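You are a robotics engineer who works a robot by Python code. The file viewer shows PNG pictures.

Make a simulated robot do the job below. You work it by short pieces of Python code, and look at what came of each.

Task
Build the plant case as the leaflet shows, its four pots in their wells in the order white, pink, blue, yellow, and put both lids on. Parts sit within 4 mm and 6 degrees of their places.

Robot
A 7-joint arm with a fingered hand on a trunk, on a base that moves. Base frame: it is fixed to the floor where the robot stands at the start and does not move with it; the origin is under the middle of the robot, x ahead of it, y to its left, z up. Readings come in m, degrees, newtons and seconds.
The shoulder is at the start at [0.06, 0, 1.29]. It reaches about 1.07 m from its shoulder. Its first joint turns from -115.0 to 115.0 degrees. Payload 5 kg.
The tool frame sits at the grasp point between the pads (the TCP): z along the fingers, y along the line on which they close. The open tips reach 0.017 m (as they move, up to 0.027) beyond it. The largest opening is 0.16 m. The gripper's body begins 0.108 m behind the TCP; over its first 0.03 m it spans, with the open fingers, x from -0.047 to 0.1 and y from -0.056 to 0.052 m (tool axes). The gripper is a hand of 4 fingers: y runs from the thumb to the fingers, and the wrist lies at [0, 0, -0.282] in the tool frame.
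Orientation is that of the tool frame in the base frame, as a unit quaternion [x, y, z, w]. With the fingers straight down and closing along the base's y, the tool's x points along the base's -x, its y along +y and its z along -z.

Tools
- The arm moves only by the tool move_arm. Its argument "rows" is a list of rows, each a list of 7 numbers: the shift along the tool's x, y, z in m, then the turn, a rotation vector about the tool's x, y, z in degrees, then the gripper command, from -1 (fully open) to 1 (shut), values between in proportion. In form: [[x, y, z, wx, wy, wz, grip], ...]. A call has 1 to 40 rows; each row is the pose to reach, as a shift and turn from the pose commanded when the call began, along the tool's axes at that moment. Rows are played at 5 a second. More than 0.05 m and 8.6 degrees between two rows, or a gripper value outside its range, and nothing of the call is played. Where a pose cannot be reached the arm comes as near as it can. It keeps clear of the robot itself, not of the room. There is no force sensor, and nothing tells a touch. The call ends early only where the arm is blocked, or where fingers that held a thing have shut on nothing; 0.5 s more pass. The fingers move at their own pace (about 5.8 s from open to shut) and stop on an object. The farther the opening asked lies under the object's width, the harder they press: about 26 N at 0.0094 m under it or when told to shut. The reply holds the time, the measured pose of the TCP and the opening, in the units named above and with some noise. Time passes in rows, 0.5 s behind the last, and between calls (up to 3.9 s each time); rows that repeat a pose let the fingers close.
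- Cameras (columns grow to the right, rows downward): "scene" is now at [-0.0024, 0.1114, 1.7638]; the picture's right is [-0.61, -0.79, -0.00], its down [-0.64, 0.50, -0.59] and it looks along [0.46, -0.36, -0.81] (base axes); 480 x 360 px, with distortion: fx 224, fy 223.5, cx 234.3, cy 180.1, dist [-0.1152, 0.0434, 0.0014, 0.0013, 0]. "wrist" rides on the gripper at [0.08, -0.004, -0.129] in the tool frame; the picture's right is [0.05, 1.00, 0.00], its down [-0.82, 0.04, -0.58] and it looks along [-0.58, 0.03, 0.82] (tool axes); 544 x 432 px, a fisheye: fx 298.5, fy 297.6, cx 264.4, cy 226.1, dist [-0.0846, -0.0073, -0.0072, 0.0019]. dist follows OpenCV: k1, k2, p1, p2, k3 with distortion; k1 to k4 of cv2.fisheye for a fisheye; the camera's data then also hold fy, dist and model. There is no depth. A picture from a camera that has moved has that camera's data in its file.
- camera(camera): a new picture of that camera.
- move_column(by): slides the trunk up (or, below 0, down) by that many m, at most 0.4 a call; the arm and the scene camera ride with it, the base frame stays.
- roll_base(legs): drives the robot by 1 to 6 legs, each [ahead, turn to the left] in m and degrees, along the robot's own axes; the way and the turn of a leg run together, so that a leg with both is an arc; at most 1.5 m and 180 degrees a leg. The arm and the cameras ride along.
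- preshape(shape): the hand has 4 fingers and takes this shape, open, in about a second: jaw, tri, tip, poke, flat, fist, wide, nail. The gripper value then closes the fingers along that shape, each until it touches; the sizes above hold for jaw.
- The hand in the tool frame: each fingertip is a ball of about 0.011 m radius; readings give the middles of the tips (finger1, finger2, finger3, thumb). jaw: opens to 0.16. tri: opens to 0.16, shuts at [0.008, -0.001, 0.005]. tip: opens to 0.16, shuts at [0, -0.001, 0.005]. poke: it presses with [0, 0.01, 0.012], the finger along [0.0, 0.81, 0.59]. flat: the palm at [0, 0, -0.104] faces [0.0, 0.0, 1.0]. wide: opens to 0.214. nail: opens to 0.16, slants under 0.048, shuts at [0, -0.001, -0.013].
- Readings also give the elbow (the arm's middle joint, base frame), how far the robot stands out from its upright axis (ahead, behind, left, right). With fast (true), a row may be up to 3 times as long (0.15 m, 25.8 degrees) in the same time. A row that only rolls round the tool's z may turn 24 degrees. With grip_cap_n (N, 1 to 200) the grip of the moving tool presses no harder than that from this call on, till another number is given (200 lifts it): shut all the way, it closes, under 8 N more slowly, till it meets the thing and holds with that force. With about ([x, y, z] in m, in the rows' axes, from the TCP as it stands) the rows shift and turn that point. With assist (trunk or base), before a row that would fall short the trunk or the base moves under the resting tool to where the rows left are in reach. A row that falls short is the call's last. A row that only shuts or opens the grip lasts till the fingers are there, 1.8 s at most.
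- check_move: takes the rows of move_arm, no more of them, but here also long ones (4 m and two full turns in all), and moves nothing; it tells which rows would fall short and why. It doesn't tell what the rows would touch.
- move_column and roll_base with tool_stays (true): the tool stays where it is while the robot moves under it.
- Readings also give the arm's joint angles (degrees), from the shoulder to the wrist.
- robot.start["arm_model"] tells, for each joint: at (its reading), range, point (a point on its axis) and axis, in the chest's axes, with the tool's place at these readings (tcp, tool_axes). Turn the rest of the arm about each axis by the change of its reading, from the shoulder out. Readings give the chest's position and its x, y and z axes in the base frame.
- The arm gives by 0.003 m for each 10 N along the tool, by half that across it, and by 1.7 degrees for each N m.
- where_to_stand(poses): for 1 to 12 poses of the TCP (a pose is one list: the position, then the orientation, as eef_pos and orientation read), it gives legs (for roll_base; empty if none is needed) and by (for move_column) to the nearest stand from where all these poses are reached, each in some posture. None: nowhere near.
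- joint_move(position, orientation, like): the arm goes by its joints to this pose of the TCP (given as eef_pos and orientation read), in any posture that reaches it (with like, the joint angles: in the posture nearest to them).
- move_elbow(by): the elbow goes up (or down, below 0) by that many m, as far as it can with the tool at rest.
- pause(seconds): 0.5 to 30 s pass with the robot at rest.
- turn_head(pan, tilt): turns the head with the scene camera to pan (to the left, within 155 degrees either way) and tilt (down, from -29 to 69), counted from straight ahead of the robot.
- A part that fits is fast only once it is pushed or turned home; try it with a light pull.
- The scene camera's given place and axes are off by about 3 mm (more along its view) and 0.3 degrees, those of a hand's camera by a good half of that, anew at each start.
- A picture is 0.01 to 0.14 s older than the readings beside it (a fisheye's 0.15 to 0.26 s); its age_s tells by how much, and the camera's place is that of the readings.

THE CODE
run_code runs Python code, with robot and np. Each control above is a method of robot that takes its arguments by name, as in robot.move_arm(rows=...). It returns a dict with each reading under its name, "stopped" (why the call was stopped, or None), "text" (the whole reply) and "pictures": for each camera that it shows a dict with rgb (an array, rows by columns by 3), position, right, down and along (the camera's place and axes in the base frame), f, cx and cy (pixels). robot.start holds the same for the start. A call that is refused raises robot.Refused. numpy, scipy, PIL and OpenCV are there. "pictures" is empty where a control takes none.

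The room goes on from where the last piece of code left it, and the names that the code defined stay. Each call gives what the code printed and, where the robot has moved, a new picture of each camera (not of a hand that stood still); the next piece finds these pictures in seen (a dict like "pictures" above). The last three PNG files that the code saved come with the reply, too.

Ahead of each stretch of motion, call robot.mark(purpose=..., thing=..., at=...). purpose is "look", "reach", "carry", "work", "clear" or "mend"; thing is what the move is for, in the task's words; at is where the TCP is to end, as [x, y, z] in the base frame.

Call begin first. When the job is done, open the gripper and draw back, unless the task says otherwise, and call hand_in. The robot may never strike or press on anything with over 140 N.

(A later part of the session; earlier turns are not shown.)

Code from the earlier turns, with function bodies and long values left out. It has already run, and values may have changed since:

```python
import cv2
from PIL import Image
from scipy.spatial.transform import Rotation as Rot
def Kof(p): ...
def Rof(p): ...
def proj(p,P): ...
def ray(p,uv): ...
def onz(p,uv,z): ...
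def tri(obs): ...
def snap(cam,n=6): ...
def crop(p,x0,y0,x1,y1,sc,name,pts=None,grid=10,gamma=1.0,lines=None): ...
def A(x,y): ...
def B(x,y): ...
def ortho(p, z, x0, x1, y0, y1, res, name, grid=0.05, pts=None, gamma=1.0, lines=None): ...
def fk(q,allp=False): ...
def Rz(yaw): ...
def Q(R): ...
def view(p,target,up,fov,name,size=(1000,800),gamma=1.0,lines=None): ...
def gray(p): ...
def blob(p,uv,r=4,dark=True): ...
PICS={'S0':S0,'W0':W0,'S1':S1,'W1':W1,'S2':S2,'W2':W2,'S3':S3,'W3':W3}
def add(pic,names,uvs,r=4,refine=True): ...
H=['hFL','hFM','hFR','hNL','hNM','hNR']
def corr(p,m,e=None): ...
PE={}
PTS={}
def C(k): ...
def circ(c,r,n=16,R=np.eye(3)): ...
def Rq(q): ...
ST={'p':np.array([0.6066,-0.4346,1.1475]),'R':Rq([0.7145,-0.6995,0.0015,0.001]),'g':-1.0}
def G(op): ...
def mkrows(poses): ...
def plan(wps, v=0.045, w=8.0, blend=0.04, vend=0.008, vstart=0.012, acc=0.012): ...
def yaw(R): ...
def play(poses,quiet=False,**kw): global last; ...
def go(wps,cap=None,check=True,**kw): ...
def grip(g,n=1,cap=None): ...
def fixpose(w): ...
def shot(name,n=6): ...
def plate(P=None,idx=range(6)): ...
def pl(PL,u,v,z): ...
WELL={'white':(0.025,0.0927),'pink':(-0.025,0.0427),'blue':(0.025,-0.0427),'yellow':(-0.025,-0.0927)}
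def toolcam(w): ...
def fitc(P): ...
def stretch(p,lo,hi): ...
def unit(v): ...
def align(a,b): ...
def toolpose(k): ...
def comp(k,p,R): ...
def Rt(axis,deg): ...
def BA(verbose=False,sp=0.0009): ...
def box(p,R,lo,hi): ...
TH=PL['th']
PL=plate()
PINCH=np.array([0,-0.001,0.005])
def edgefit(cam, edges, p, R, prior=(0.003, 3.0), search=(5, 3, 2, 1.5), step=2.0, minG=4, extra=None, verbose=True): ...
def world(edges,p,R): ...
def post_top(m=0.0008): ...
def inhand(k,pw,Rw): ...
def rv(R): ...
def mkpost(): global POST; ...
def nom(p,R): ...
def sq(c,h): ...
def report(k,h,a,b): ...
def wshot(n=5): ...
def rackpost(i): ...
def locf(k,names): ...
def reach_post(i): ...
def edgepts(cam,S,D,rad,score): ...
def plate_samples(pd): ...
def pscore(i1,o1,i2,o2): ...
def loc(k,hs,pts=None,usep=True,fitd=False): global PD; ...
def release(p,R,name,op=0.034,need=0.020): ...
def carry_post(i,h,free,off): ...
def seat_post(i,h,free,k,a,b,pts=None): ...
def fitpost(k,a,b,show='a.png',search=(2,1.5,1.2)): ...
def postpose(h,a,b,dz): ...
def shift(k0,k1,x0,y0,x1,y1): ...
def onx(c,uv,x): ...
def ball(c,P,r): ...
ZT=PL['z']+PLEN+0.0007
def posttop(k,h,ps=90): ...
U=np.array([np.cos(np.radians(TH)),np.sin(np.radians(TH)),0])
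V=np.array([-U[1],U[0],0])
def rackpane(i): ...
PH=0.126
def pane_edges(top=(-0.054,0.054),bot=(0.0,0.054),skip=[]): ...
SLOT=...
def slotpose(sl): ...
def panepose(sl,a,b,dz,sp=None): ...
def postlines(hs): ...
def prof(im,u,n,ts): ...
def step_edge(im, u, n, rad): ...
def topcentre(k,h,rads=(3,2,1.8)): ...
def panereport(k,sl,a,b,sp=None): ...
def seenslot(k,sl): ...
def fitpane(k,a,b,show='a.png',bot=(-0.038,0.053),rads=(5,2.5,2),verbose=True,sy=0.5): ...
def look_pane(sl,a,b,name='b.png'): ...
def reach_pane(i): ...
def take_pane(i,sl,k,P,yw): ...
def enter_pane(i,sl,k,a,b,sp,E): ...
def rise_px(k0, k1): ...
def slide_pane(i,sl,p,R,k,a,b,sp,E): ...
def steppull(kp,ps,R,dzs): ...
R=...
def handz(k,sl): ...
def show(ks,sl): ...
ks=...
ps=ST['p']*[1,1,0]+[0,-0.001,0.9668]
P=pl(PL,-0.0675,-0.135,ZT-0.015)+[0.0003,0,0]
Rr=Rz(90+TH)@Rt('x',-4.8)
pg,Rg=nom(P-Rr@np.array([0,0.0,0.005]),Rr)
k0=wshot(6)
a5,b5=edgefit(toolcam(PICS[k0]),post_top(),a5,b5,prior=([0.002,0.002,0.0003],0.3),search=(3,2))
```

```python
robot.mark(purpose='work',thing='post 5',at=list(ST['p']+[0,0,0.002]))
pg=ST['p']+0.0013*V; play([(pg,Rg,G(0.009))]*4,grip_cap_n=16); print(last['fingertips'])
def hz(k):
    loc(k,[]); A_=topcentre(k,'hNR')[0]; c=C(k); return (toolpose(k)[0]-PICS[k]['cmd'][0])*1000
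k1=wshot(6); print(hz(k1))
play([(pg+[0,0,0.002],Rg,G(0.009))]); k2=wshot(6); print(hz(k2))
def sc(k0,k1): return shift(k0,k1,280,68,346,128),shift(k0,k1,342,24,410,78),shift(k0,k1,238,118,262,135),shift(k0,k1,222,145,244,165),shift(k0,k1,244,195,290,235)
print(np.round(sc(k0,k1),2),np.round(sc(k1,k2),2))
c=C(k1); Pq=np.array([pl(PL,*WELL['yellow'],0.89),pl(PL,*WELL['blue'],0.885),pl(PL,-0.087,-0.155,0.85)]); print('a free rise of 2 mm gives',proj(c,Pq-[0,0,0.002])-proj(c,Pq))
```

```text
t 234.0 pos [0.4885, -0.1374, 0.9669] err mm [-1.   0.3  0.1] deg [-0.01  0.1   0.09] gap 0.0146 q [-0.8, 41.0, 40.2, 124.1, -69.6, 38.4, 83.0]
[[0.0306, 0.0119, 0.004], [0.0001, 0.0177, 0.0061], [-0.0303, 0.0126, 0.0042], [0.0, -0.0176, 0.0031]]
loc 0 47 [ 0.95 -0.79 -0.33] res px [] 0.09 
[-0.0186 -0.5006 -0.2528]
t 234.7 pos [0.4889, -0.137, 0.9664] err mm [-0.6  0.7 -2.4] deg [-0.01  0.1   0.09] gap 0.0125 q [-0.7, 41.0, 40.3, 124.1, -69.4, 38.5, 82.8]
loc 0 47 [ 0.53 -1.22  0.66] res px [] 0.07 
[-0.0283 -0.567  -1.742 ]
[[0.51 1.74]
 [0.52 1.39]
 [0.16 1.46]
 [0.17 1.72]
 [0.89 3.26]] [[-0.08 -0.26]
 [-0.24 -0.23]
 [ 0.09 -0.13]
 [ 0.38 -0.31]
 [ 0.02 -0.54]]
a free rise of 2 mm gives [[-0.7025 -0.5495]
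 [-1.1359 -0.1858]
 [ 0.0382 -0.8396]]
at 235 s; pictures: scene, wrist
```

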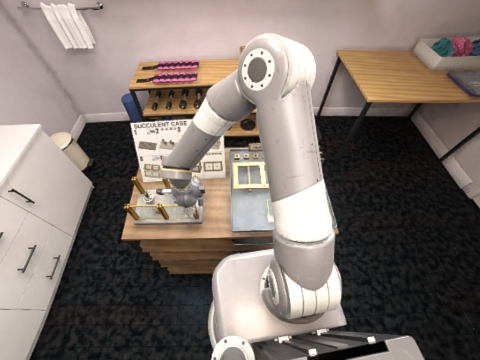

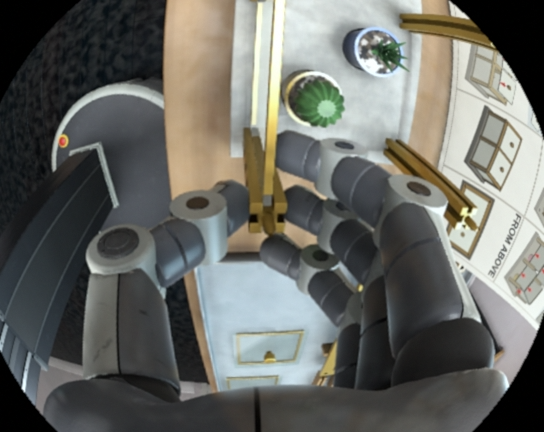

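```python
release(pg,Rg,'post 5',op=0.028,need=0.02)
def take_pane(i,sl,k,P,yw):
    assert np.linalg.norm((P-rackpane(i))[:2])<0.004 and abs(yw-84.7)<1.2
    P=P.copy(); P[2]=(P[2]+0.9524)/2
    Rr=Rz(yw)@Rt('x',-6.3); pg,Rg=comp(k,P+[0.0003,0,-0.0076]-Rr@PINCH,Rr); o=0.003 if i<5 else 0.0
    go([(pg-o*U+[0,0,0.018],Rg),(pg-o*U,Rg)],blend=0.004,v=0.01,vstart=0.005,vend=0.003,acc=0.004)
    r=play([(pg-o/2*U,Rg,1)]+[(pg+0.0005*U,Rg,1)]*3,grip_cap_n=18); print(r['fingertips'])
    kb=wshot(); a,b=fitpane(kb,[0,0,-0.004],Rt('x',5),None,bot=(0.047,0.054),sy=0.15)
    bp=b@Rt('x',6.3-rv(b)[0]); ap=a+[0,0.0004,0]
    p,R=nom(*panepose(sl,ap,bp,0.007)); p0=ST['p'].copy()
    robot.mark(purpose='carry',thing='pane %d'%(i+1),at=list(p-[0,0,0.135]))
    mid=np.array([min(0.63,p0[0]-0.04),-0.45,p[2]+0.035])
    go([(p0+[-0.002,0,0.075],ST['R']),(mid,None),(p+[0,0,0.035],R),(p,R)],blend=[0.035,0.1,0.015],vstart=0.004,vend=0.003,acc=0.006,v=0.04)
    print(last['fingertips']); return look_pane(sl,ap,bp)
def slide_pane(i,sl,p,R,k,a,b,sp,E):
    Ro=sp[1]; pe,Re=comp(k,*panepose(sl,a,b,-0.1275,(sp[0]-0.0002*Ro[:,1],Ro))); Re=Rot.from_matrix([Re,R]).mean().as_matrix()
    go([(ST['p']+(pe-ST['p'])*[0.6,0.6,0]-[0,0,0.012],R),(pe-[0,0,0.003],Re)],blend=0.005,v=0.016,vstart=0.005,vend=0.002,acc=0.0025)
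    kp=wshot(6); a2,b2=fitpane(kp,a,b,None,sy=0.1); loc(kp,[]); E1=panereport(kp,sl,a2,b2); zt=handz(kp,sl); print('hand',zt,'give',(zt-ST['p'][2])*1000,'pane top below post tops',(ZT-(zt-a2[2]))*1000)
    crop(C(kp),200,30,400,340,2.6,'c.png',grid=20)
    assert ZT-(zt-a2[2])>-0.0002
    release(ST['p']*[1,1,0]+[0,0,zt],Re,'pane %d'%(i+1),op=0.016,need=0.007)
k,P,yw=reach_pane(2)
k,a,b,sp,E=take_pane(2,'fl',k,P,yw)
```

```text
t 235.8 pos [0.4913, -0.1371, 0.9672] err mm [1.8 0.6 0.4] deg [0.07 0.01 0.09] gap 0.0282 q [-0.7, 41.0, 40.2, 123.9, -69.4, 38.5, 82.6]
t 239.8 pos [0.6743, -0.6971, 0.9748] err mm [-0.4 -0.  -0.9] deg [ 0.06 -0.03  0.09] gap 0.0127 q [58.6, 55.9, 40.6, 90.7, -58.7, 51.7, -7.9]
pane in hand [ 0.0017 -0.0015  0.0225] [ 4.06  0.05 -0.12] bottom [ 0.0018 -0.0104  0.1482] used 50 4 ends [13. 27. 33.] [-0.   -0.01 -0.02] med 0.1
top - expected mm [-1.9  1.5  0.2] lean [-2.28  0.   -0.17] [[0.0298, 0.0168, 0.0062], [0.0002, 0.0171, 0.0067], [-0.0292, 0.0169, 0.006], [0.0004, -0.0194, 0.0043]]
t 241.0 pos [0.676, -0.6941, 0.9503] err mm [ 2.4  1.1 -0.4] deg [ 0.03 -0.06 -0.03] gap 0.0127 q [58.0, 58.4, 40.1, 90.5, -60.9, 49.8, -5.3]
t 242.3 pos [0.6786, -0.6956, 0.949] err mm [ 1.5 -0.  -1.7] deg [ 0.03 -0.06 -0.03] gap 0.0009 q [57.7, 58.7, 40.0, 89.9, -60.8, 50.1, -5.6]
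[[0.0299, 0.0098, 0.0059], [-0.0003, 0.009, 0.0063], [-0.0302, 0.0089, 0.0058], [0.0, -0.0114, 0.0031]]
pane in hand [-0.0012  0.0001 -0.0019] [ 4.97 -0.15  0.3 ] bottom [-0.0015 -0.0108  0.1236] used 46 4 ends [32. 22. 33.] [-0.03  0.01  0.09] med 0.12
t 248.4 pos [0.6428, 0.0529, 1.1097] err mm [0.9 1.1 1.8] deg [ 0.07 -0.03  0.04] gap 0.0 q [-16.1, 52.7, 44.7, 73.1, -65.4, 78.2, 48.8]
[[0.0299, 0.0098, 0.0059], [-0.0006, 0.0093, 0.007], [-0.0302, 0.0089, 0.0058], [0.0004, -0.0123, 0.0042]]
pane in hand [-0.0011  0.0002 -0.0028] [ 7.08 -0.16  0.67] bottom [-0.0014 -0.0153  0.1222] used 47 19 ends [16. 26.  1.] [-0.   -0.01  0.  ] med 0.18
loc 0 77 [-0.08 -0.6  -1.81] res px [] 0.1 
post top off [-0.01  0.27  0.09] 38
corners (along, across, down) mm [ 0.18 -1.85 -8.44] [ 0.18 -2.78 -8.37] lean [0.78 0.03 0.43]
at 248 s; pictures: scene, wrist, a.png, b.png
```

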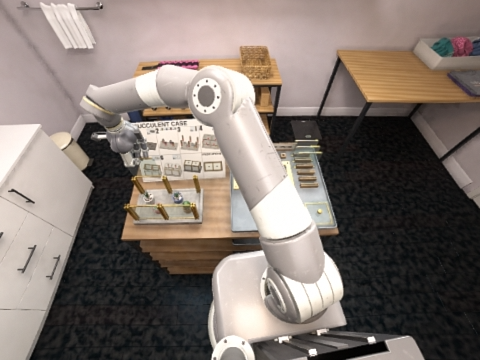

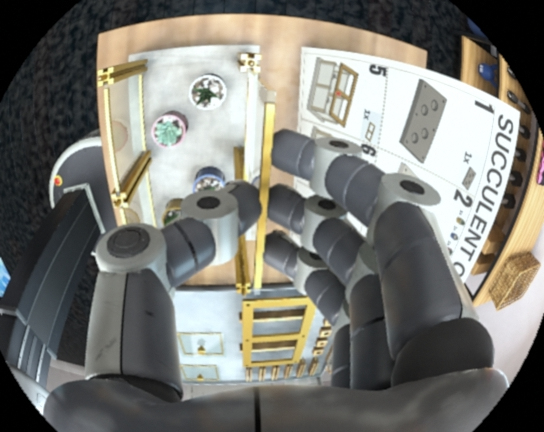

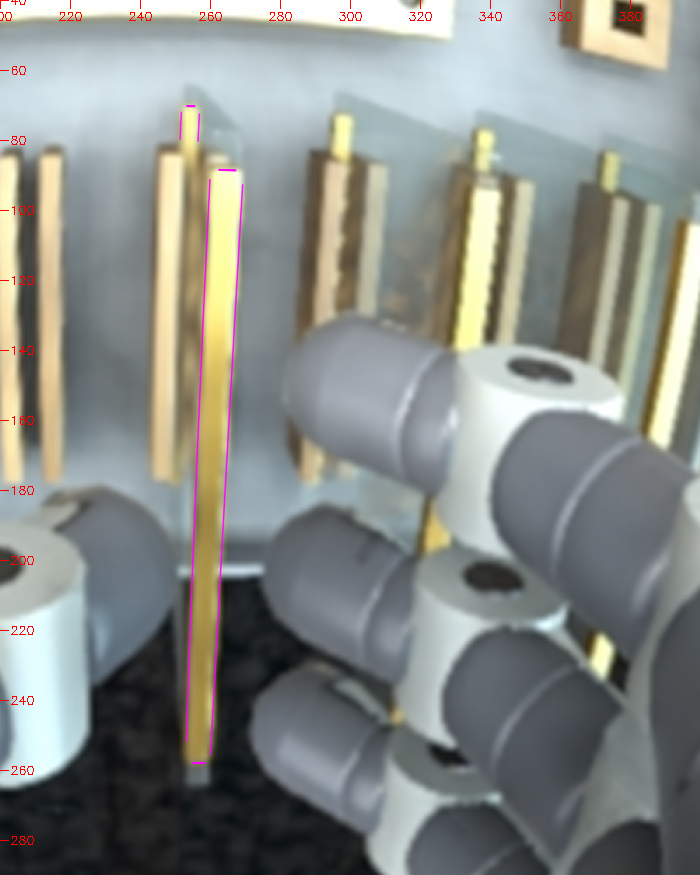

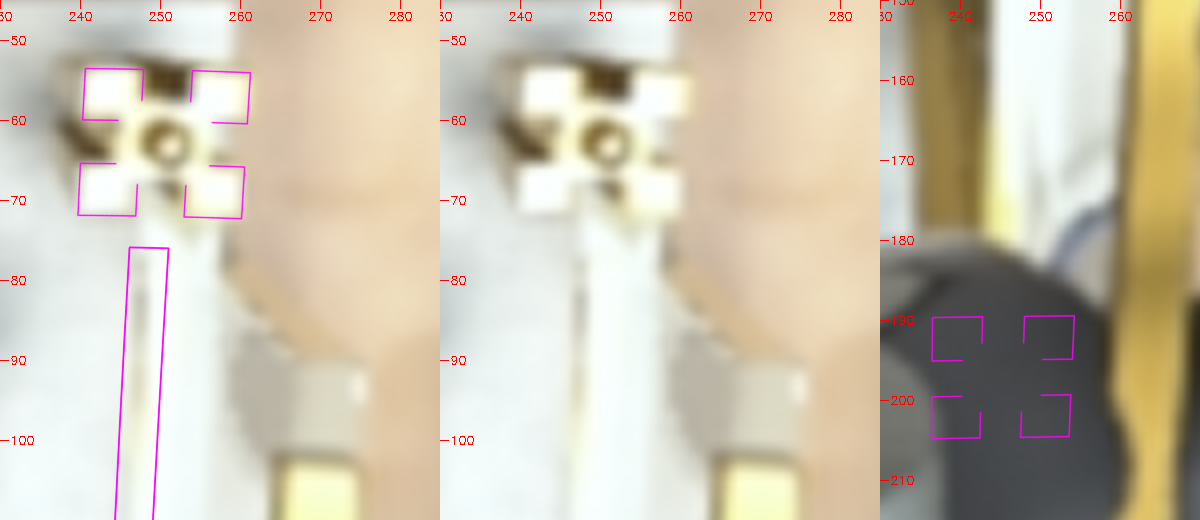

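```python
g=gray(PICS[k]); 
for row in(85,100,120,140,160,175): print(row,np.round(g[row-2:row+3,239:254].mean(0)))
a=np.array([-0.0011,0.0003,-0.0026]); b=Rot.from_rotvec(np.radians([6.45,-0.16,0.35])).as_matrix(); print(a+b@[0,0,PH]); E=panereport(k,'fl',a,b,sp)
def look_pane(sl,a,b,name='b.png',refit=True):
    k=wshot(6); a2,b2=fitpane(k,a,b,None,sy=0.08)
    if refit: a,b=a2,b2
    loc(k,[]); sp,tp=seenslot(k,sl); E=panereport(k,sl,a,b,sp); pt,Rt_=toolpose(k)
    o1=crop(C(k),230,45,285,110,8,None,lines=world(post_top(0),tp,Rz(90+TH))+box(pt+Rt_@a,Rt_@b,[-0.056,-0.002,PH-0.004],[0.056,0.002,PH-0.004])); o2=crop(C(k),230,45,285,110,8,None); o3=crop(C(k),230,150,270,215,8,None,lines=postlines(H))
    Image.fromarray(np.hstack([o1,o2,o3])).save(name); PICS[k]['az']=a2[2]; return k,a,b,sp,E
def enter_pane(i,sl,k,a,b,sp,E):
    robot.mark(purpose='work',thing='pane %d'%(i+1),at=list(ST['p']-[0,0,0.135])); az=PICS[k].get('az',a[2])
    p,R=comp(k,*panepose(sl,a,b,0,sp)); R=Rot.from_matrix([R,R,ST['R']]).mean().as_matrix()
    pt,Rt_=toolpose(k); Rtrue=Rt_@ST['R'].T@R; p=sp[0]-Rtrue@(a+b@[0,0,PH])-(pt-ST['p'])
    h=ST['p'][2]-p[2]; z0=(pt-ST['p'])[2]
    play([(p+[0,0,z],R,1) for z in np.linspace(h,-0.0055,int(np.ceil((h+0.0055)/0.0025))+1)[1:]])
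    k,a2,b2,sp,E=look_pane(sl,a,b,refit=False); give=(toolpose(k)[0]-ST['p'])[2]-z0; print('give mm',give*1000,'slip',(az-PICS[k]['az'])*1000)
    ok=min(E[0][2],E[1][2])-max(0,az-PICS[k]['az'])>0.0025
    return ok,p,R,k,a2,b2,sp,E
ok,p,R,k,a,b,sp,E=enter_pane(2,'fl',k,a,b,sp,E); print(ok)
if ok: slide_pane(2,'fl',p,R,k,a,b,sp,E)
```

```text
85 [239. 240. 241. 242. 243. 243. 242. 233. 206. 211. 245. 253. 253. 251. 249.]
100 [247. 246. 244. 243. 242. 240. 237. 234. 237. 245. 251. 252. 252. 250. 249.]
120 [247. 247. 245. 244. 244. 238. 228. 235. 249. 252. 252. 251. 250. 250. 249.]
140 [191. 189. 186. 182. 178. 191. 219. 240. 250. 252. 251. 250. 250. 249. 249.]
160 [103.  96.  93.  90. 110. 179. 237. 251. 251. 250. 250. 250. 250. 248. 242.]
175 [114. 108. 100. 111. 153. 197. 223. 234. 239. 231. 213. 210. 224. 233. 229.]
[-0.0014 -0.0139  0.1226]
corners (along, across, down) mm [ 0.16 -0.68 -8.19] [ 0.16 -0.92 -8.15] lean [0.15 0.02 0.11]
t 250.0 pos [0.6436, 0.0521, 1.095] err mm [1.1 0.5 0.8] deg [ 0.1   0.07 -0.04] gap 0.0001 q [-16.1, 53.6, 44.3, 73.6, -65.4, 76.6, 49.7]
pane in hand [-0.0015  0.0004 -0.002 ] [ 7.3  -0.15  0.32] bottom [-0.0018 -0.0156  0.123 ] used 45 19 ends [16. 34.  3.] [ 0.01  0.01 -0.  ] med 0.2
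loc 0 74 [ 0.25 -0.51 -0.54] res px [] 0.09 
post top off [-0.26  0.5   0.01] 39
corners (along, across, down) mm [-0.73  0.84  5.2 ] [-0.73  0.71  5.23] lean [0.09 0.01 0.06]
give mm 0.28192970139562235 slip -0.6416753863272041
True
t 252.7 pos [0.6424, 0.052, 0.9716] err mm [ 1.  -0.5  2.7] deg [ 0.19  0.03 -0.14] gap 0.0001 q [-17.4, 63.7, 41.7, 74.8, -69.8, 65.8, 58.5]
pane in hand [-0.0015  0.0004 -0.0025] [ 6.35 -0.17  0.47] bottom [-0.0018 -0.0135  0.1228] used 47 38 ends [35. 39.  1.] [0. 0. 0.] med 0.12
loc 0 65 [0.83 0.29 0.98] res px [] 0.09 
corners (along, across, down) mm [  0.16   0.62 127.17] [  0.16   0.16 127.36] lean [-0.13  0.09  0.22]
hand 0.9727370667709058 give 3.8086221854339852 pane top below post tops 1.1666232224262219
t 253.8 pos [0.6413, 0.0523, 0.9728] err mm [-0.1 -0.2  0.1] deg [0.19 0.2  0.02] gap 0.0144 q [-17.4, 63.5, 41.7, 75.0, -69.6, 65.8, 58.6]
at 254 s; pictures: scene, wrist, b.png, c.png
```

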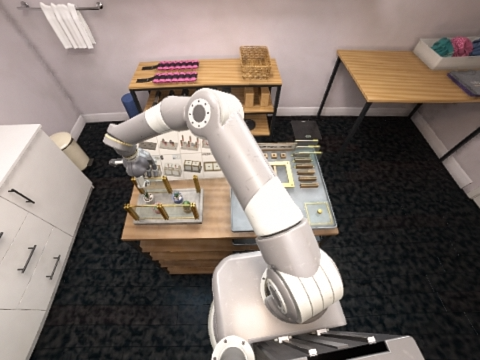

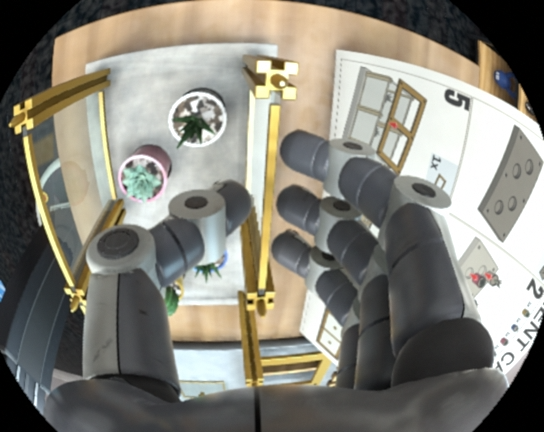

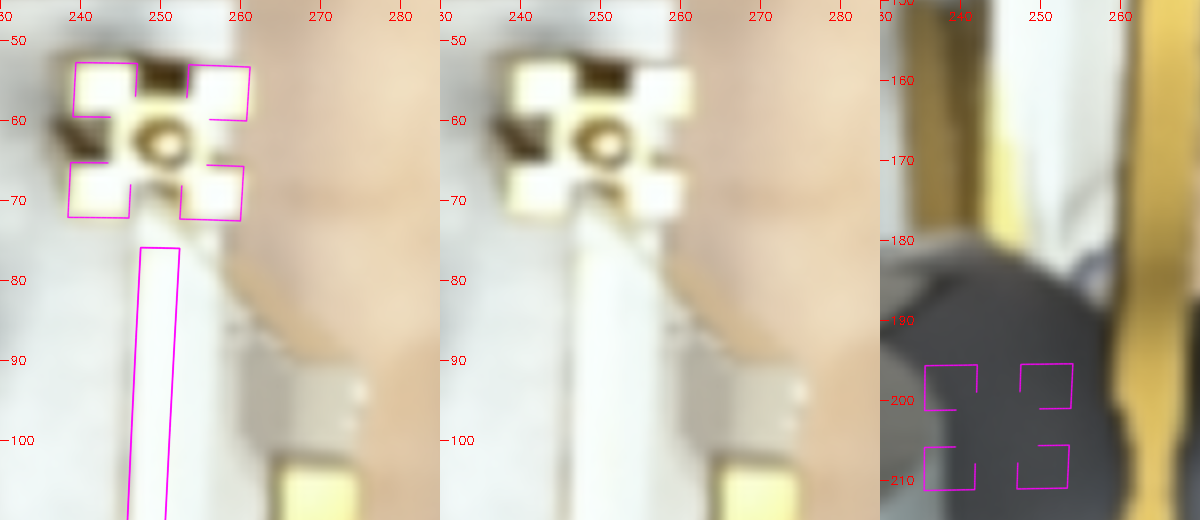

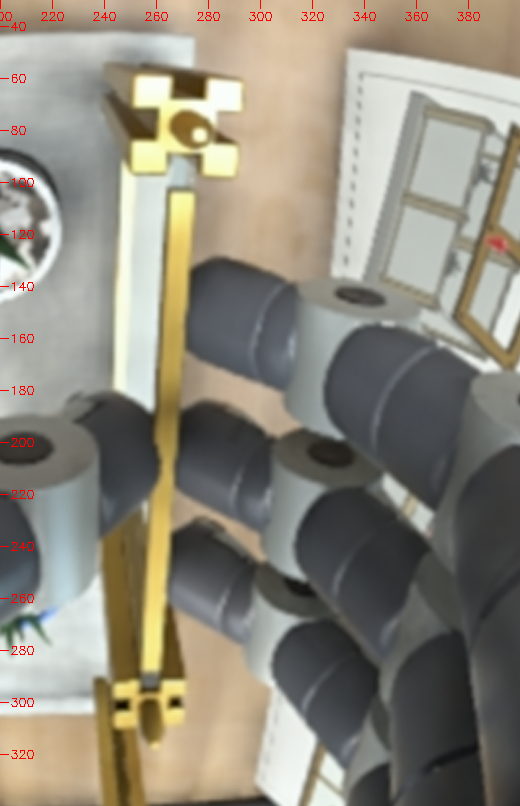

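```python
def take_pane(i,sl,k,P,yw):
    assert np.linalg.norm((P-rackpane(i))[:2])<0.004 and abs(yw-84.7)<1.2
    Rr=Rz(yw)@Rt('x',-6.3); pg,Rg=comp(k,P+[0.0003,0,-0.0076]-Rr@PINCH,Rr); o=0.003 if i<5 else 0.0; pg[2]=0.8*0.948+0.2*pg[2]
    go([(pg-o*U+[0,0,0.018],Rg),(pg-o*U,Rg)],blend=0.004,v=0.01,vstart=0.005,vend=0.003,acc=0.004)
    r=play([(pg-o/2*U,Rg,1)]+[(pg+0.0005*U,Rg,1)]*3,grip_cap_n=18); print(r['fingertips'])
    kb=wshot(); a,b=fitpane(kb,[0,0,-0.004],Rt('x',5),None,bot=(0.047,0.054),sy=0.15)
    bp=b@Rt('x',6.3-rv(b)[0]); ap=a+[0,0.0004,0]
    p,R=nom(*panepose(sl,ap,bp,0.007)); p0=ST['p'].copy()
    robot.mark(purpose='carry',thing='pane %d'%(i+1),at=list(p-[0,0,0.135]))
    mid=np.array([min(0.63,p0[0]-0.04),-0.45,p[2]+0.035])
    go([(p0+[-0.002,0,0.075],ST['R']),(mid,None),(p+[0,0,0.035],R),(p,R)],blend=[0.035,0.1,0.015],vstart=0.004,vend=0.003,acc=0.006,v=0.04)
    print(last['fingertips']); return look_pane(sl,ap,bp)
k,P,yw=reach_pane(3)
k,a,b,sp,E=take_pane(3,'fr',k,P,yw)
```

```text
t 258.6 pos [0.7151, -0.6999, 0.9748] err mm [ 0.5  0.5 -0.9] deg [ 0.21 -0.2   0.18] gap 0.0136 q [55.7, 60.6, 42.5, 82.1, -61.5, 57.2, -9.8]
pane in hand [-0.0018 -0.0028  0.0248] [ 4.28 -0.19 -0.01] bottom [-0.0023 -0.0122  0.1505] used 50 4 ends [19. 29. 32.] [-0.05  0.01  0.13] med 0.18
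top - expected mm [-2.2 -1.3 -2.3] lean [-2.21 -0.07 -0.11] [[0.0306, 0.0166, 0.0067], [0.0001, 0.0173, 0.0073], [-0.0297, 0.0171, 0.0056], [0.0001, -0.0192, 0.0038]]
t 259.9 pos [0.7126, -0.7024, 0.9483] err mm [ 0.4 -0.4  0.3] deg [-0.06  0.03  0.09] gap 0.0136 q [54.9, 62.7, 40.9, 81.6, -62.0, 55.1, -8.7]
t 261.2 pos [0.7175, -0.7016, 0.9476] err mm [ 1.8  0.7 -0.4] deg [-0.06  0.03  0.09] gap 0.0002 q [54.5, 63.0, 40.8, 80.8, -61.9, 55.4, -9.1]
[[0.03, 0.0094, 0.0057], [0.0001, 0.0093, 0.0059], [-0.0296, 0.0098, 0.006], [0.0011, -0.0119, 0.004]]
pane in hand [ 0.0024  0.0003 -0.0045] [ 4.16 -0.34 -0.28] bottom [ 0.0016 -0.0088  0.1211] used 50 4 ends [28. 21. 31.] [-0.06 -0.02  0.1 ] med 0.15
t 266.6 pos [0.6303, -0.0866, 1.1063] err mm [ 0.7 -0.3  1. ] deg [0.13 0.07 0.05] gap 0.0003 q [3.9, 42.6, 50.4, 96.2, -62.0, 66.4, 50.8]
[[0.03, 0.0094, 0.0057], [0.0001, 0.0093, 0.0059], [-0.0296, 0.0098, 0.006], [0.0011, -0.0119, 0.004]]
pane in hand [ 0.0018  0.0007 -0.0038] [ 6.12 -0.31 -0.89] bottom [ 0.001  -0.0127  0.1215] used 50 46 ends [31. 39. 13.] [ 0.01  0.01 -0.  ] med 0.09
loc 0 83 [ 0.52 -0.43 -0.34] res px [] 0.08 
post top off [-0.13 -0.41 -0.11] 40
corners (along, across, down) mm [-1.03  0.22 -7.57] [-1.02  1.55 -7.42] lean [-0.19  0.07 -0.62]
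at 267 s; pictures: scene, wrist, a.png, b.png
```

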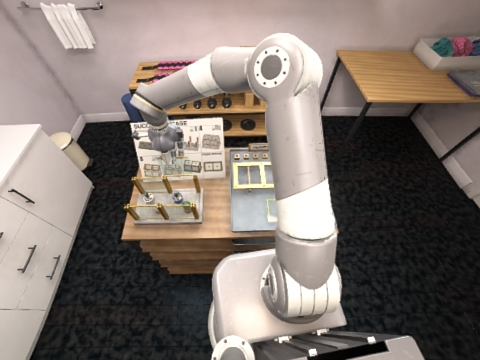

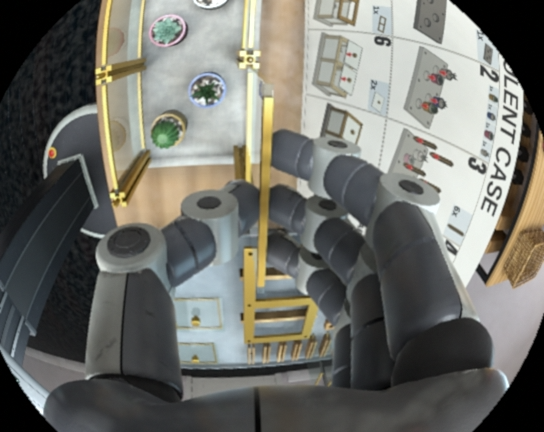

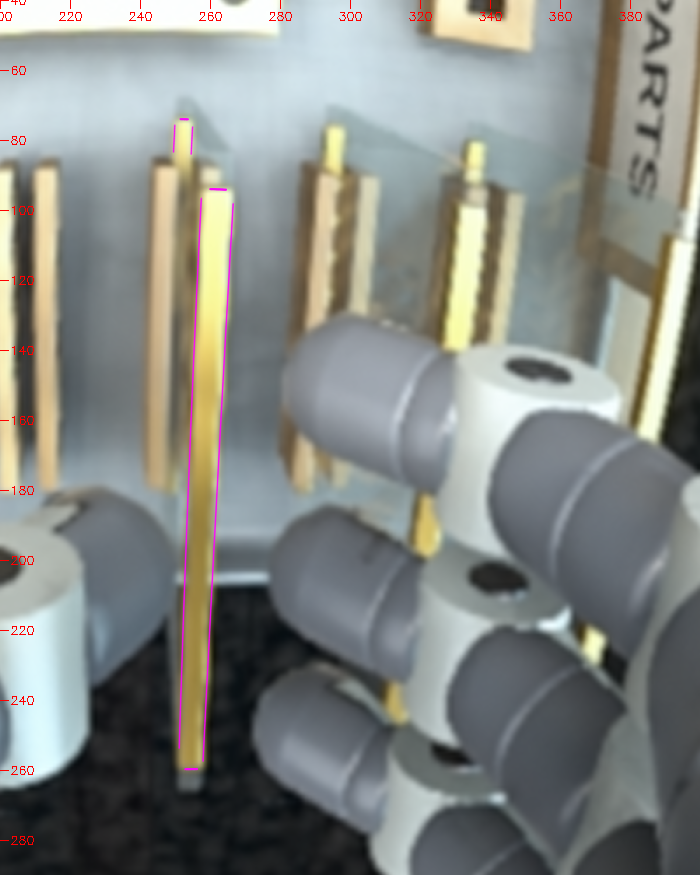

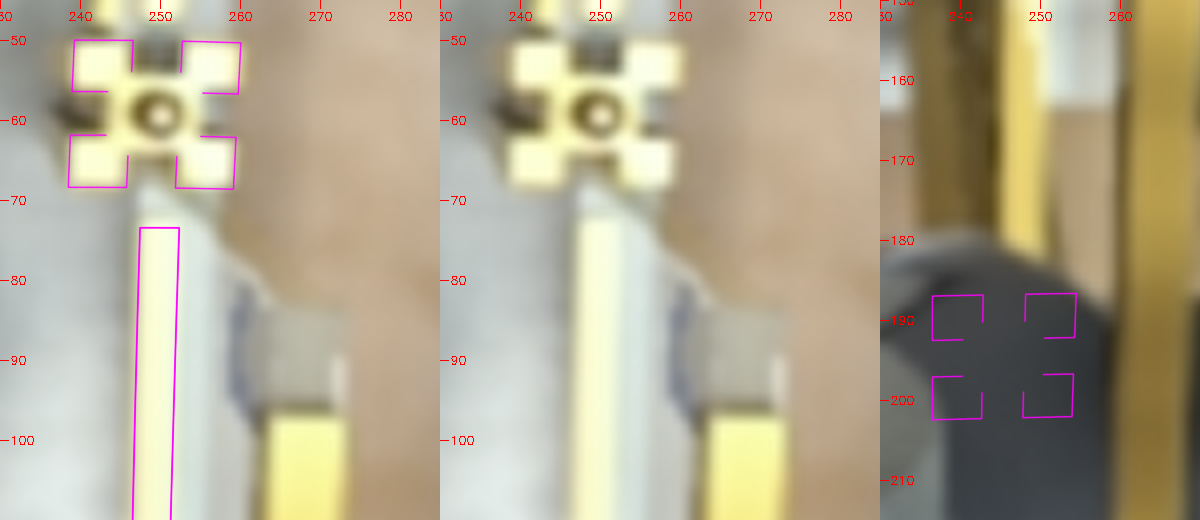

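```python
b=b@Rt('y',0.3); E=panereport(k,'fr',a,b,sp)
ok,p,R,k,a,b,sp,E=enter_pane(3,'fr',k,a,b,sp,E); print(ok)
if ok:
    slide_pane(3,'fr',p,R,k,a,b,sp,E)
    k,P,yw=reach_pane(4); k,a,b,sp,E=take_pane(4,'l',k,P,yw)
```

```text
corners (along, across, down) mm [-0.37  0.21 -7.9 ] [-0.36  1.55 -7.1 ] lean [-0.18  0.37 -0.62]
t 268.2 pos [0.6286, -0.0858, 1.0931] err mm [-0.4 -0.5  0.8] deg [-0.1  -0.06  0.03] gap 0.0003 q [2.8, 43.7, 49.2, 96.3, -62.8, 65.6, 52.4]
pane in hand [ 0.0019  0.0007 -0.0043] [ 6.17 -0.02 -0.76] bottom [ 0.0018 -0.0128  0.121 ] used 50 46 ends [30. 36. 13.] [-0.   -0.01 -0.  ] med 0.14
loc 0 80 [ 1.69 -1.34 -1.91] res px [] 0.31 
post top off [-1.02 -1.26 -0.16] 40
corners (along, across, down) mm [-0.64  0.99  7.52] [-0.64  0.71  7.21] lean [-0.18 -0.14  0.13]
give mm -1.8565392533986813 slip 0.4718905122243224
True
t 271.1 pos [0.6296, -0.0858, 0.9705] err mm [ 1.2 -0.9  1.4] deg [-0.18 -0.14 -0.03] gap 0.0003 q [-1.3, 54.5, 42.8, 97.2, -70.6, 54.6, 64.0]
pane in hand [ 0.002   0.0009 -0.0047] [ 6.38 -0.03 -0.5 ] bottom [ 0.0018 -0.0131  0.1205] used 50 39 ends [41. 37.  1.] [-0.01 -0.01  0.  ] med 0.07
loc 0 44 [-1.68 -1.43 -3.88] res px [] 0.1 
corners (along, across, down) mm [ -2.2   -2.52 131.06] [ -2.2   -2.8  130.73] lean [ 0.12 -0.15  0.13]
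hand 0.9688605576768271 give -0.28853945359685884 pane top below post tops 2.76920673409764
t 272.6 pos [0.6291, -0.086, 0.9703] err mm [ 0.7 -1.1  1.4] deg [-0.19 -0.14  0.13] gap 0.0159 q [-1.3, 54.5, 42.8, 97.3, -70.6, 54.5, 64.0]
t 277.0 pos [0.7555, -0.7036, 0.9745] err mm [ 1.   0.2 -1.2] deg [-0.02 -0.1   0.09] gap 0.0128 q [51.3, 64.5, 41.9, 72.3, -61.7, 62.0, -13.8]
pane in hand [ 0.0012 -0.001   0.023 ] [ 4.22 -0.04  0.03] bottom [ 0.0011 -0.0103  0.1487] used 49 4 ends [26. 27. 31.] [-0.11 -0.01  0.24] med 0.15
top - expected mm [ 0.1  1.1 -0.6] lean [-2.25 -0.18 -0.02] [[0.0304, 0.0162, 0.0066], [0.0002, 0.0169, 0.0058], [-0.0307, 0.017, 0.0059], [0.0003, -0.0189, 0.0044]]
t 278.3 pos [0.7561, -0.7026, 0.9485] err mm [2.2 0.  0.1] deg [-0.18 -0.26  0.13] gap 0.0128 q [50.4, 66.8, 40.7, 71.8, -61.9, 59.6, -12.5]
t 279.5 pos [0.7586, -0.7037, 0.9475] err mm [ 1.2 -0.8 -0.9] deg [-0.18 -0.26  0.13] gap 0.0005 q [50.0, 67.2, 40.6, 70.8, -61.9, 60.1, -13.0]
[[0.0303, 0.0092, 0.0062], [0.0007, 0.0104, 0.0051], [-0.0299, 0.0096, 0.0065], [0.0007, -0.0118, 0.0036]]
pane in hand [-0.0012  0.0002 -0.0039] [ 5.65  0.15 -0.37] bottom [-0.001  -0.0122  0.1215] used 50 4 ends [21. 25. 29.] [ 0.04  0.01 -0.07] med 0.13
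t 286.0 pos [0.5811, 0.1236, 1.1068] err mm [ 1.4 -0.1  0.9] deg [0.24 0.08 0.07] gap 0.0003 q [-15.2, 59.0, 57.8, 72.4, -70.4, 79.8, -34.1]
[[0.0303, 0.0092, 0.0062], [0.0005, 0.0096, 0.006], [-0.0299, 0.0096, 0.0065], [0.0007, -0.0118, 0.0036]]
pane in hand [-0.0014  0.0005 -0.0044] [ 6.92  0.16 -0.73] bottom [-0.0011 -0.0147  0.1207] used 50 46 ends [33. 27. 10.] [-0.   -0.01  0.  ] med 0.11
loc 0 131 [0.68 0.25 0.87] res px [] 0.11 
post top off [ 0.03  0.75 -0.29] 40
corners (along, across, down) mm [-1.   -2.45 -9.92] [-1.   -1.84 -9.63] lean [ 0.48  0.13 -0.28]
at 286 s; pictures: scene, wrist, c.png, a.png, b.png
```

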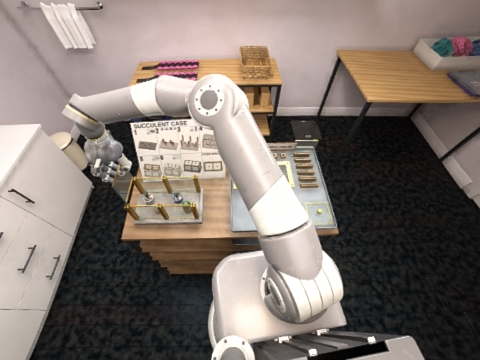

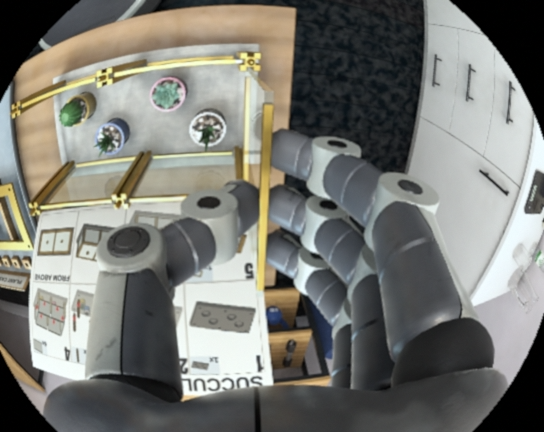

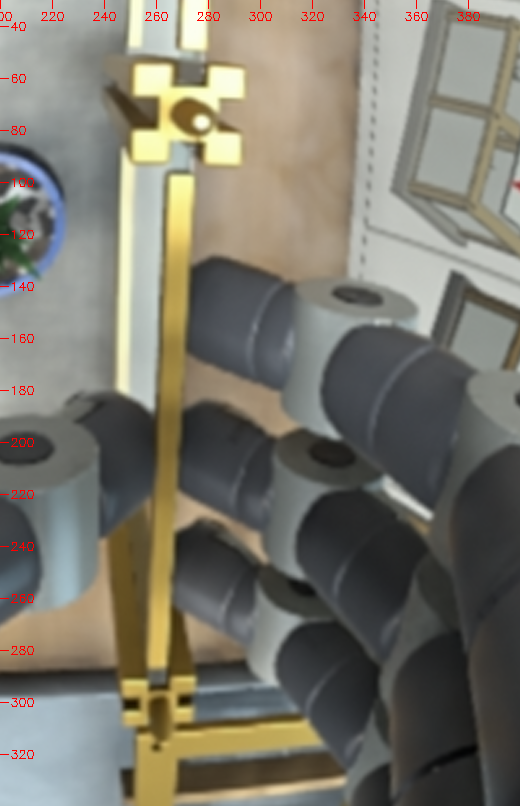

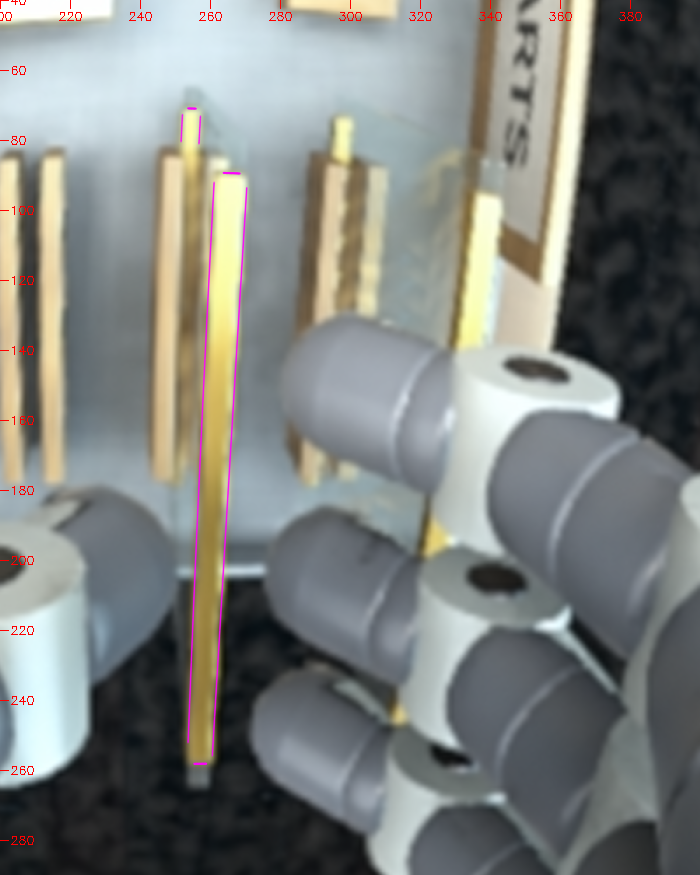

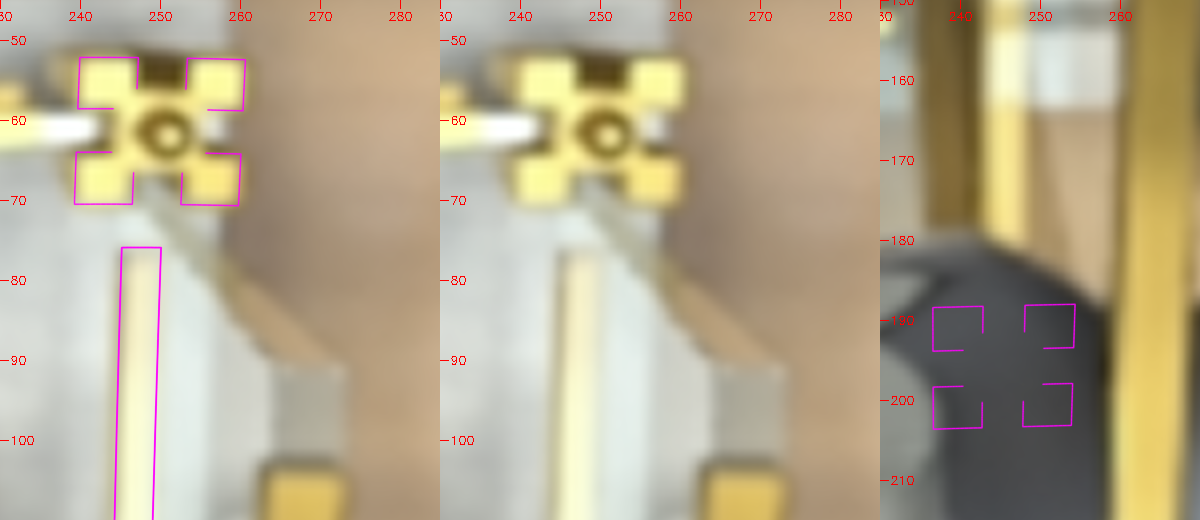

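```python
print([np.round(topcentre(k,h)[1],2) for h in['hNL','hNM','hFM']])
ok,p,R,k,a,b,sp,E=enter_pane(4,'l',k,a,b,sp,E); print(ok)
if ok:
    slide_pane(4,'l',p,R,k,a,b,sp,E)
    k,P,yw=reach_pane(5); k,a,b,sp,E=take_pane(5,'r',k,P,yw)
```

```text
[array([ 0.03,  0.75, -0.29]), array([ 0.31,  0.82, -0.06]), array([0.1 , 0.5 , 0.34])]
t 287.6 pos [0.5812, 0.1256, 1.092] err mm [2.6 0.3 1.3] deg [-0.07  0.19  0.26] gap 0.0003 q [-15.5, 60.0, 57.2, 72.9, -70.6, 78.1, -33.0]
pane in hand [-0.0014  0.0005 -0.0044] [ 6.95  0.15 -0.69] bottom [-0.0012 -0.0147  0.1207] used 50 46 ends [33. 27. 14.] [-0. -0.  0.] med 0.1
loc 0 124 [-0.31  0.4   0.87] res px [] 0.07 
post top off [ 0.17  0.84 -0.3 ] 40
corners (along, across, down) mm [ 0.26 -0.44  4.95] [0.26 0.13 5.2 ] lean [ 0.47  0.11 -0.26]
give mm 0.42031399656083934 slip -0.003172523011410293
True
t 290.2 pos [0.5798, 0.1245, 0.9683] err mm [1.3 0.2 3.1] deg [ 0.26 -0.21  0.25] gap 0.0 q [-16.6, 69.2, 53.0, 74.7, -74.1, 66.1, -25.4]
pane in hand [-0.0017  0.0004 -0.0043] [ 7.01  0.15 -0.61] bottom [-0.0014 -0.0149  0.1208] used 50 37 ends [34. 40.  6.] [ 0.  0. -0.] med 0.08
loc 0 65 [0.8  0.66 1.52] res px [] 0.08 
corners (along, across, down) mm [ -1.02   0.72 128.59] [ -1.02   0.94 127.8 ] lean [ 0.03 -0.37 -0.11]
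hand 0.9704788862882492 give 5.240851494249799 pane top below post tops 1.6246806245544532
t 291.3 pos [0.5794, 0.1239, 0.9721] err mm [ 0.9 -0.4  1.6] deg [ 0.14 -0.21  0.37] gap 0.014 q [-16.6, 68.9, 53.0, 74.8, -74.0, 66.3, -25.5]
t 296.6 pos [0.7953, -0.7058, 0.9752] err mm [ 0.9  1.4 -0.5] deg [0.08 0.3  0.09] gap 0.0136 q [45.6, 69.1, 40.3, 60.1, -60.8, 67.9, -19.4]
pane in hand [-0.     -0.0013  0.0228] [ 3.94 -0.14 -0.07] bottom [-0.0003 -0.0099  0.1485] used 50 4 ends [15. 27. 29.] [-0.11 -0.02  0.2 ] med 0.14
top - expected mm [-0.5  1.2  0.3] lean [-2.16 -0.15 -0.18] [[0.0307, 0.0169, 0.0065], [0.0006, 0.017, 0.0059], [-0.0299, 0.0167, 0.006], [0.0, -0.0188, 0.0046]]
t 297.8 pos [0.7974, -0.7059, 0.9467] err mm [ 1.2  1.4 -1.8] deg [-0.03 -0.23  0.1 ] gap 0.0136 q [45.7, 71.8, 40.9, 59.4, -62.3, 65.8, -18.0]
t 299.6 pos [0.7995, -0.7062, 0.9472] err mm [ 2.8  1.2 -1.3] deg [-0.03 -0.06  0.19] gap 0.0 q [45.6, 71.9, 40.9, 59.1, -62.3, 65.8, -18.1]
[[0.0297, 0.0117, 0.0051], [-0.0001, 0.01, 0.005], [-0.0305, 0.0104, 0.0064], [0.0004, -0.0113, 0.0033]]
pane in hand [-0.0005  0.0012 -0.0042] [5.61 0.02 0.6 ] bottom [-0.0003 -0.0111  0.1212] used 50 4 ends [20. 28. 24.] [ 0.02  0.   -0.03] med 0.1
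t 304.7 pos [0.5572, -0.1451, 1.1038] err mm [ 1.   1.1 -1.7] deg [ 0.23 -0.04  0.02] gap 0.0 q [27.6, 43.4, 69.5, 113.2, -62.8, 62.5, -37.7]
[[0.0297, 0.0117, 0.0051], [-0.0001, 0.01, 0.005], [-0.0305, 0.0104, 0.0064], [0.0004, -0.0113, 0.0033]]
pane in hand [-0.0008  0.0013 -0.004 ] [6.66 0.02 0.68] bottom [-0.0007 -0.0133  0.1211] used 50 26 ends [37. 16. 11.] [0. 0. 0.] med 0.26
loc 0 110 [ 0.87 -0.8   2.95] res px [] 0.09 
post top off [ 0.05  0.26 -0.27] 40
corners (along, across, down) mm [-1.41 -0.49 -8.47] [-1.41 -0.85 -8.66] lean [ 0.16 -0.09  0.17]
at 305 s; pictures: scene, wrist, c.png, a.png, b.png
```

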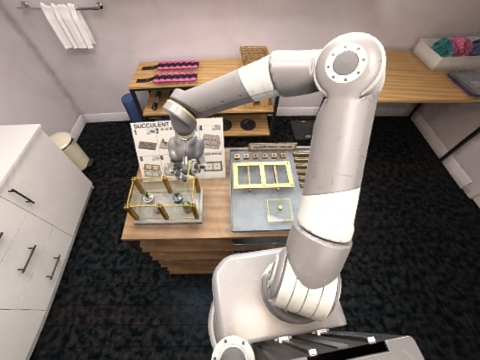

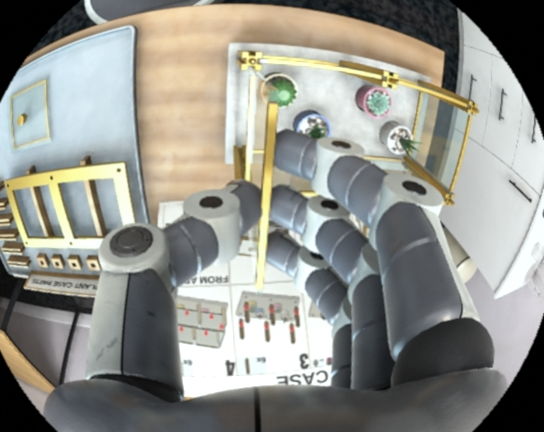

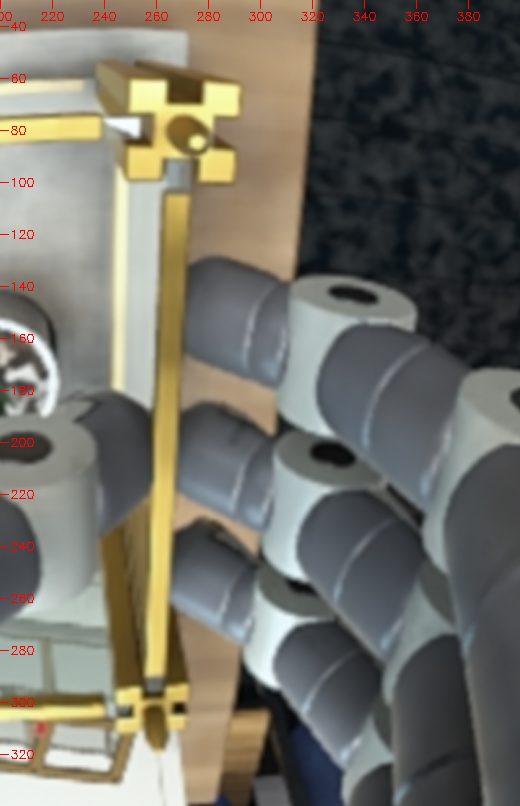

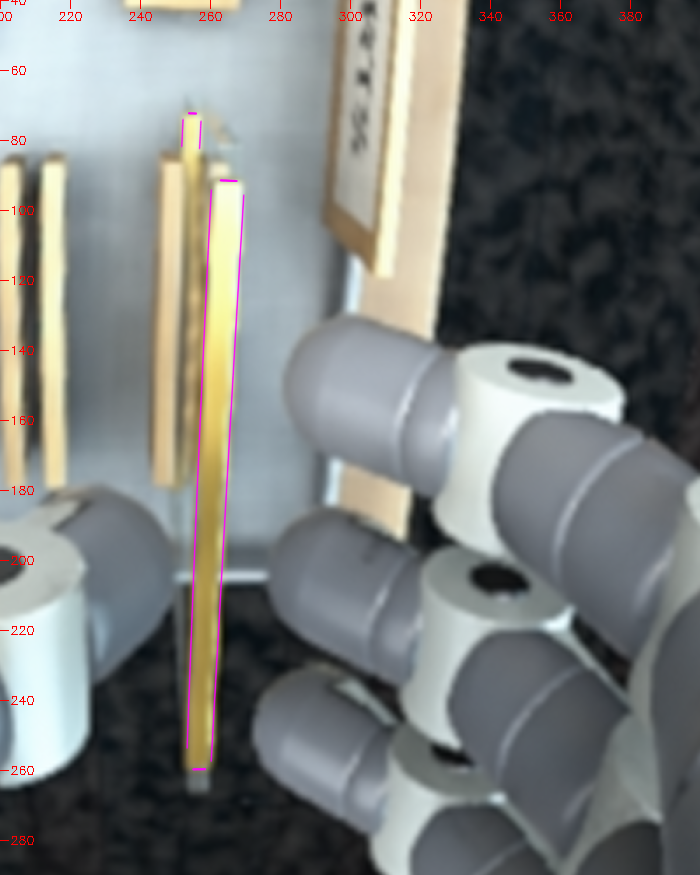

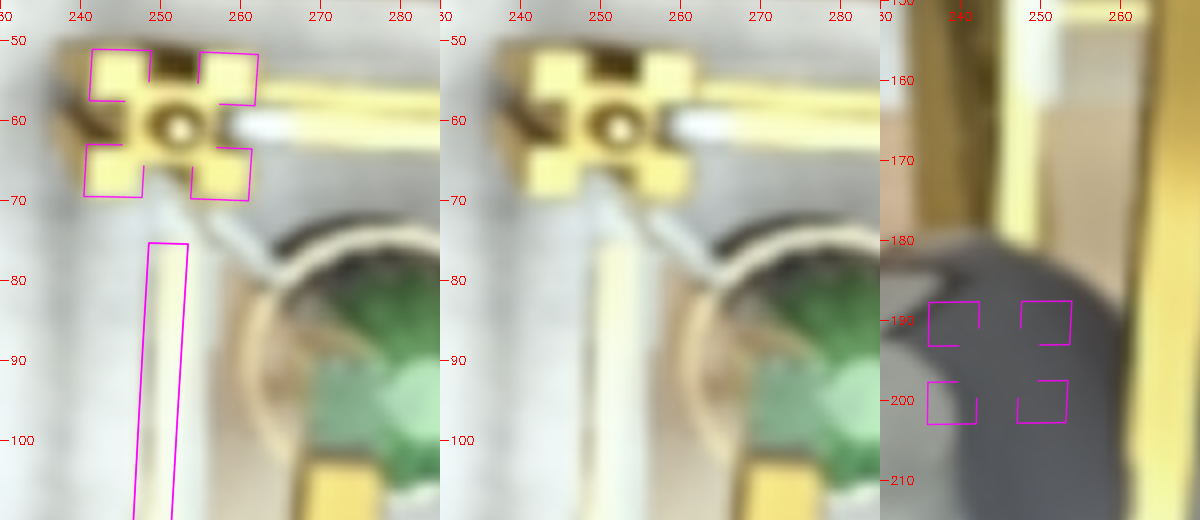

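```python
b=b@Rt('x',-0.13); E=panereport(k,'r',a,b,sp); KR=k
ok,p,R,k,a,b,sp,E=enter_pane(5,'r',k,a,b,sp,E); print(ok)
if ok: slide_pane(5,'r',p,R,k,a,b,sp,E)
FH=['f'+h[1:] for h in H]; FR=plate([PTS[h] for h in FH]); print(FR)
def ortho2(c,PLx,z,u0,u1,v0,v1,res,name,grid=0.01,lines=None):
    us=np.arange(u1,u0,-res); vs=np.arange(v1,v0,-res); Uu,Vv=np.meshgrid(us,vs,indexing='ij'); t=np.radians(PLx['th'])
    X=PLx['c'][0]+Uu*np.cos(t)-Vv*np.sin(t); Y=PLx['c'][1]+Uu*np.sin(t)+Vv*np.cos(t)
    uv=proj(c,np.c_[X.ravel(),Y.ravel(),np.full(X.size,z)]).reshape(X.shape+(2,)).astype(np.float32)
    out=np.clip(cv2.remap(c['rgb'].astype(np.float32),uv[...,0],uv[...,1],cv2.INTER_CUBIC),0,255).astype(np.uint8).copy()
    for x in np.arange(np.ceil(u0/grid)*grid,u1,grid):
        r=int(round((u1-x)/res)); cv2.line(out,(0,r),(8,r),(255,0,0),1); cv2.putText(out,'%d'%round(x*1000),(10,r+4),0,0.4,(255,0,0),1)
        for y in np.arange(np.ceil(v0/grid)*grid,v1,grid): cv2.circle(out,(int(round((v1-y)/res)),r),1,(255,0,0),-1)
    for y in np.arange(np.ceil(v0/grid)*grid,v1,grid):
        cc=int(round((v1-y)/res)); cv2.line(out,(cc,0),(cc,8),(255,0,0),1); cv2.putText(out,'%d'%round(y*1000),(cc-12,20),0,0.4,(255,0,0),1)
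    if name: Image.fromarray(out).save(name)
    return out
ortho2(C('W4'),FR,FR['z'],-0.1,0.1,-0.16,0.16,0.00023,'a.png',grid=0.02)
crop(C('W17'),380,0,544,290,4,'b.png',grid=20,lines=box(pl(FR,0,0,FR['z']),Rot.from_rotvec([0,0,np.radians(FR['th'])]).as_matrix(),[-0.0785,-0.146,-0.01],[0.0785,0.146,0]))
```

```text
corners (along, across, down) mm [-1.41 -0.2  -8.47] [-1.41 -0.56 -8.66] lean [ 0.03 -0.09  0.17]
t 306.2 pos [0.5551, -0.1454, 1.0913] err mm [ 0.2  0.4 -0.2] deg [ 0.2  -0.1  -0.09] gap 0.0 q [26.6, 44.3, 68.0, 113.8, -63.7, 60.8, -36.1]
pane in hand [-0.0008  0.0013 -0.004 ] [7.04 0.01 0.8 ] bottom [-0.0007 -0.0141  0.121 ] used 50 23 ends [35. 18. 10.] [-0. -0.  0.] med 0.31
loc 0 100 [1.65 0.4  1.51] res px [] 0.07 
post top off [ 0.08  0.2  -0.23] 40
corners (along, across, down) mm [-0.15  0.66  5.48] [-0.15  0.27  5.17] lean [ 0.03 -0.14  0.18]
give mm 0.17340455452807824 slip 0.003972433423296909
True
t 308.8 pos [0.5554, -0.145, 0.9704] err mm [0.4 1.5 4.1] deg [ 0.4  -0.29 -0.19] gap 0.0 q [18.7, 54.5, 55.4, 114.7, -74.9, 48.9, -23.7]
pane in hand [-0.0009  0.0013 -0.004 ] [6.37 0.01 0.8 ] bottom [-0.0008 -0.0127  0.1212] used 50 33 ends [38. 29.  7.] [ 0. -0.  0.] med 0.12
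loc 0 93 [ 1.82 -1.09 -0.13] res px [] 0.11 
corners (along, across, down) mm [ -0.91   0.25 128.15] [ -0.91  -0.23 127.71] lean [-0.25 -0.2   0.22]
hand 0.970671837933285 give 4.387100298249957 pane top below post tops 1.6889735918318438
t 309.9 pos [0.5564, -0.1471, 0.9711] err mm [ 1.4 -0.6  0.4] deg [ 0.05 -0.39 -0.2 ] gap 0.0144 q [18.9, 54.3, 55.5, 114.9, -74.8, 49.0, -23.9]
{'c': array([ 0.6819, -0.4696]), 'th': np.float64(-5.138294869370509), 'pitch': np.float64(0.13499950503230443), 'z': np.float64(0.8594311829015377)}
at 310 s; pictures: scene, wrist, c.png, a.png, b.png
```

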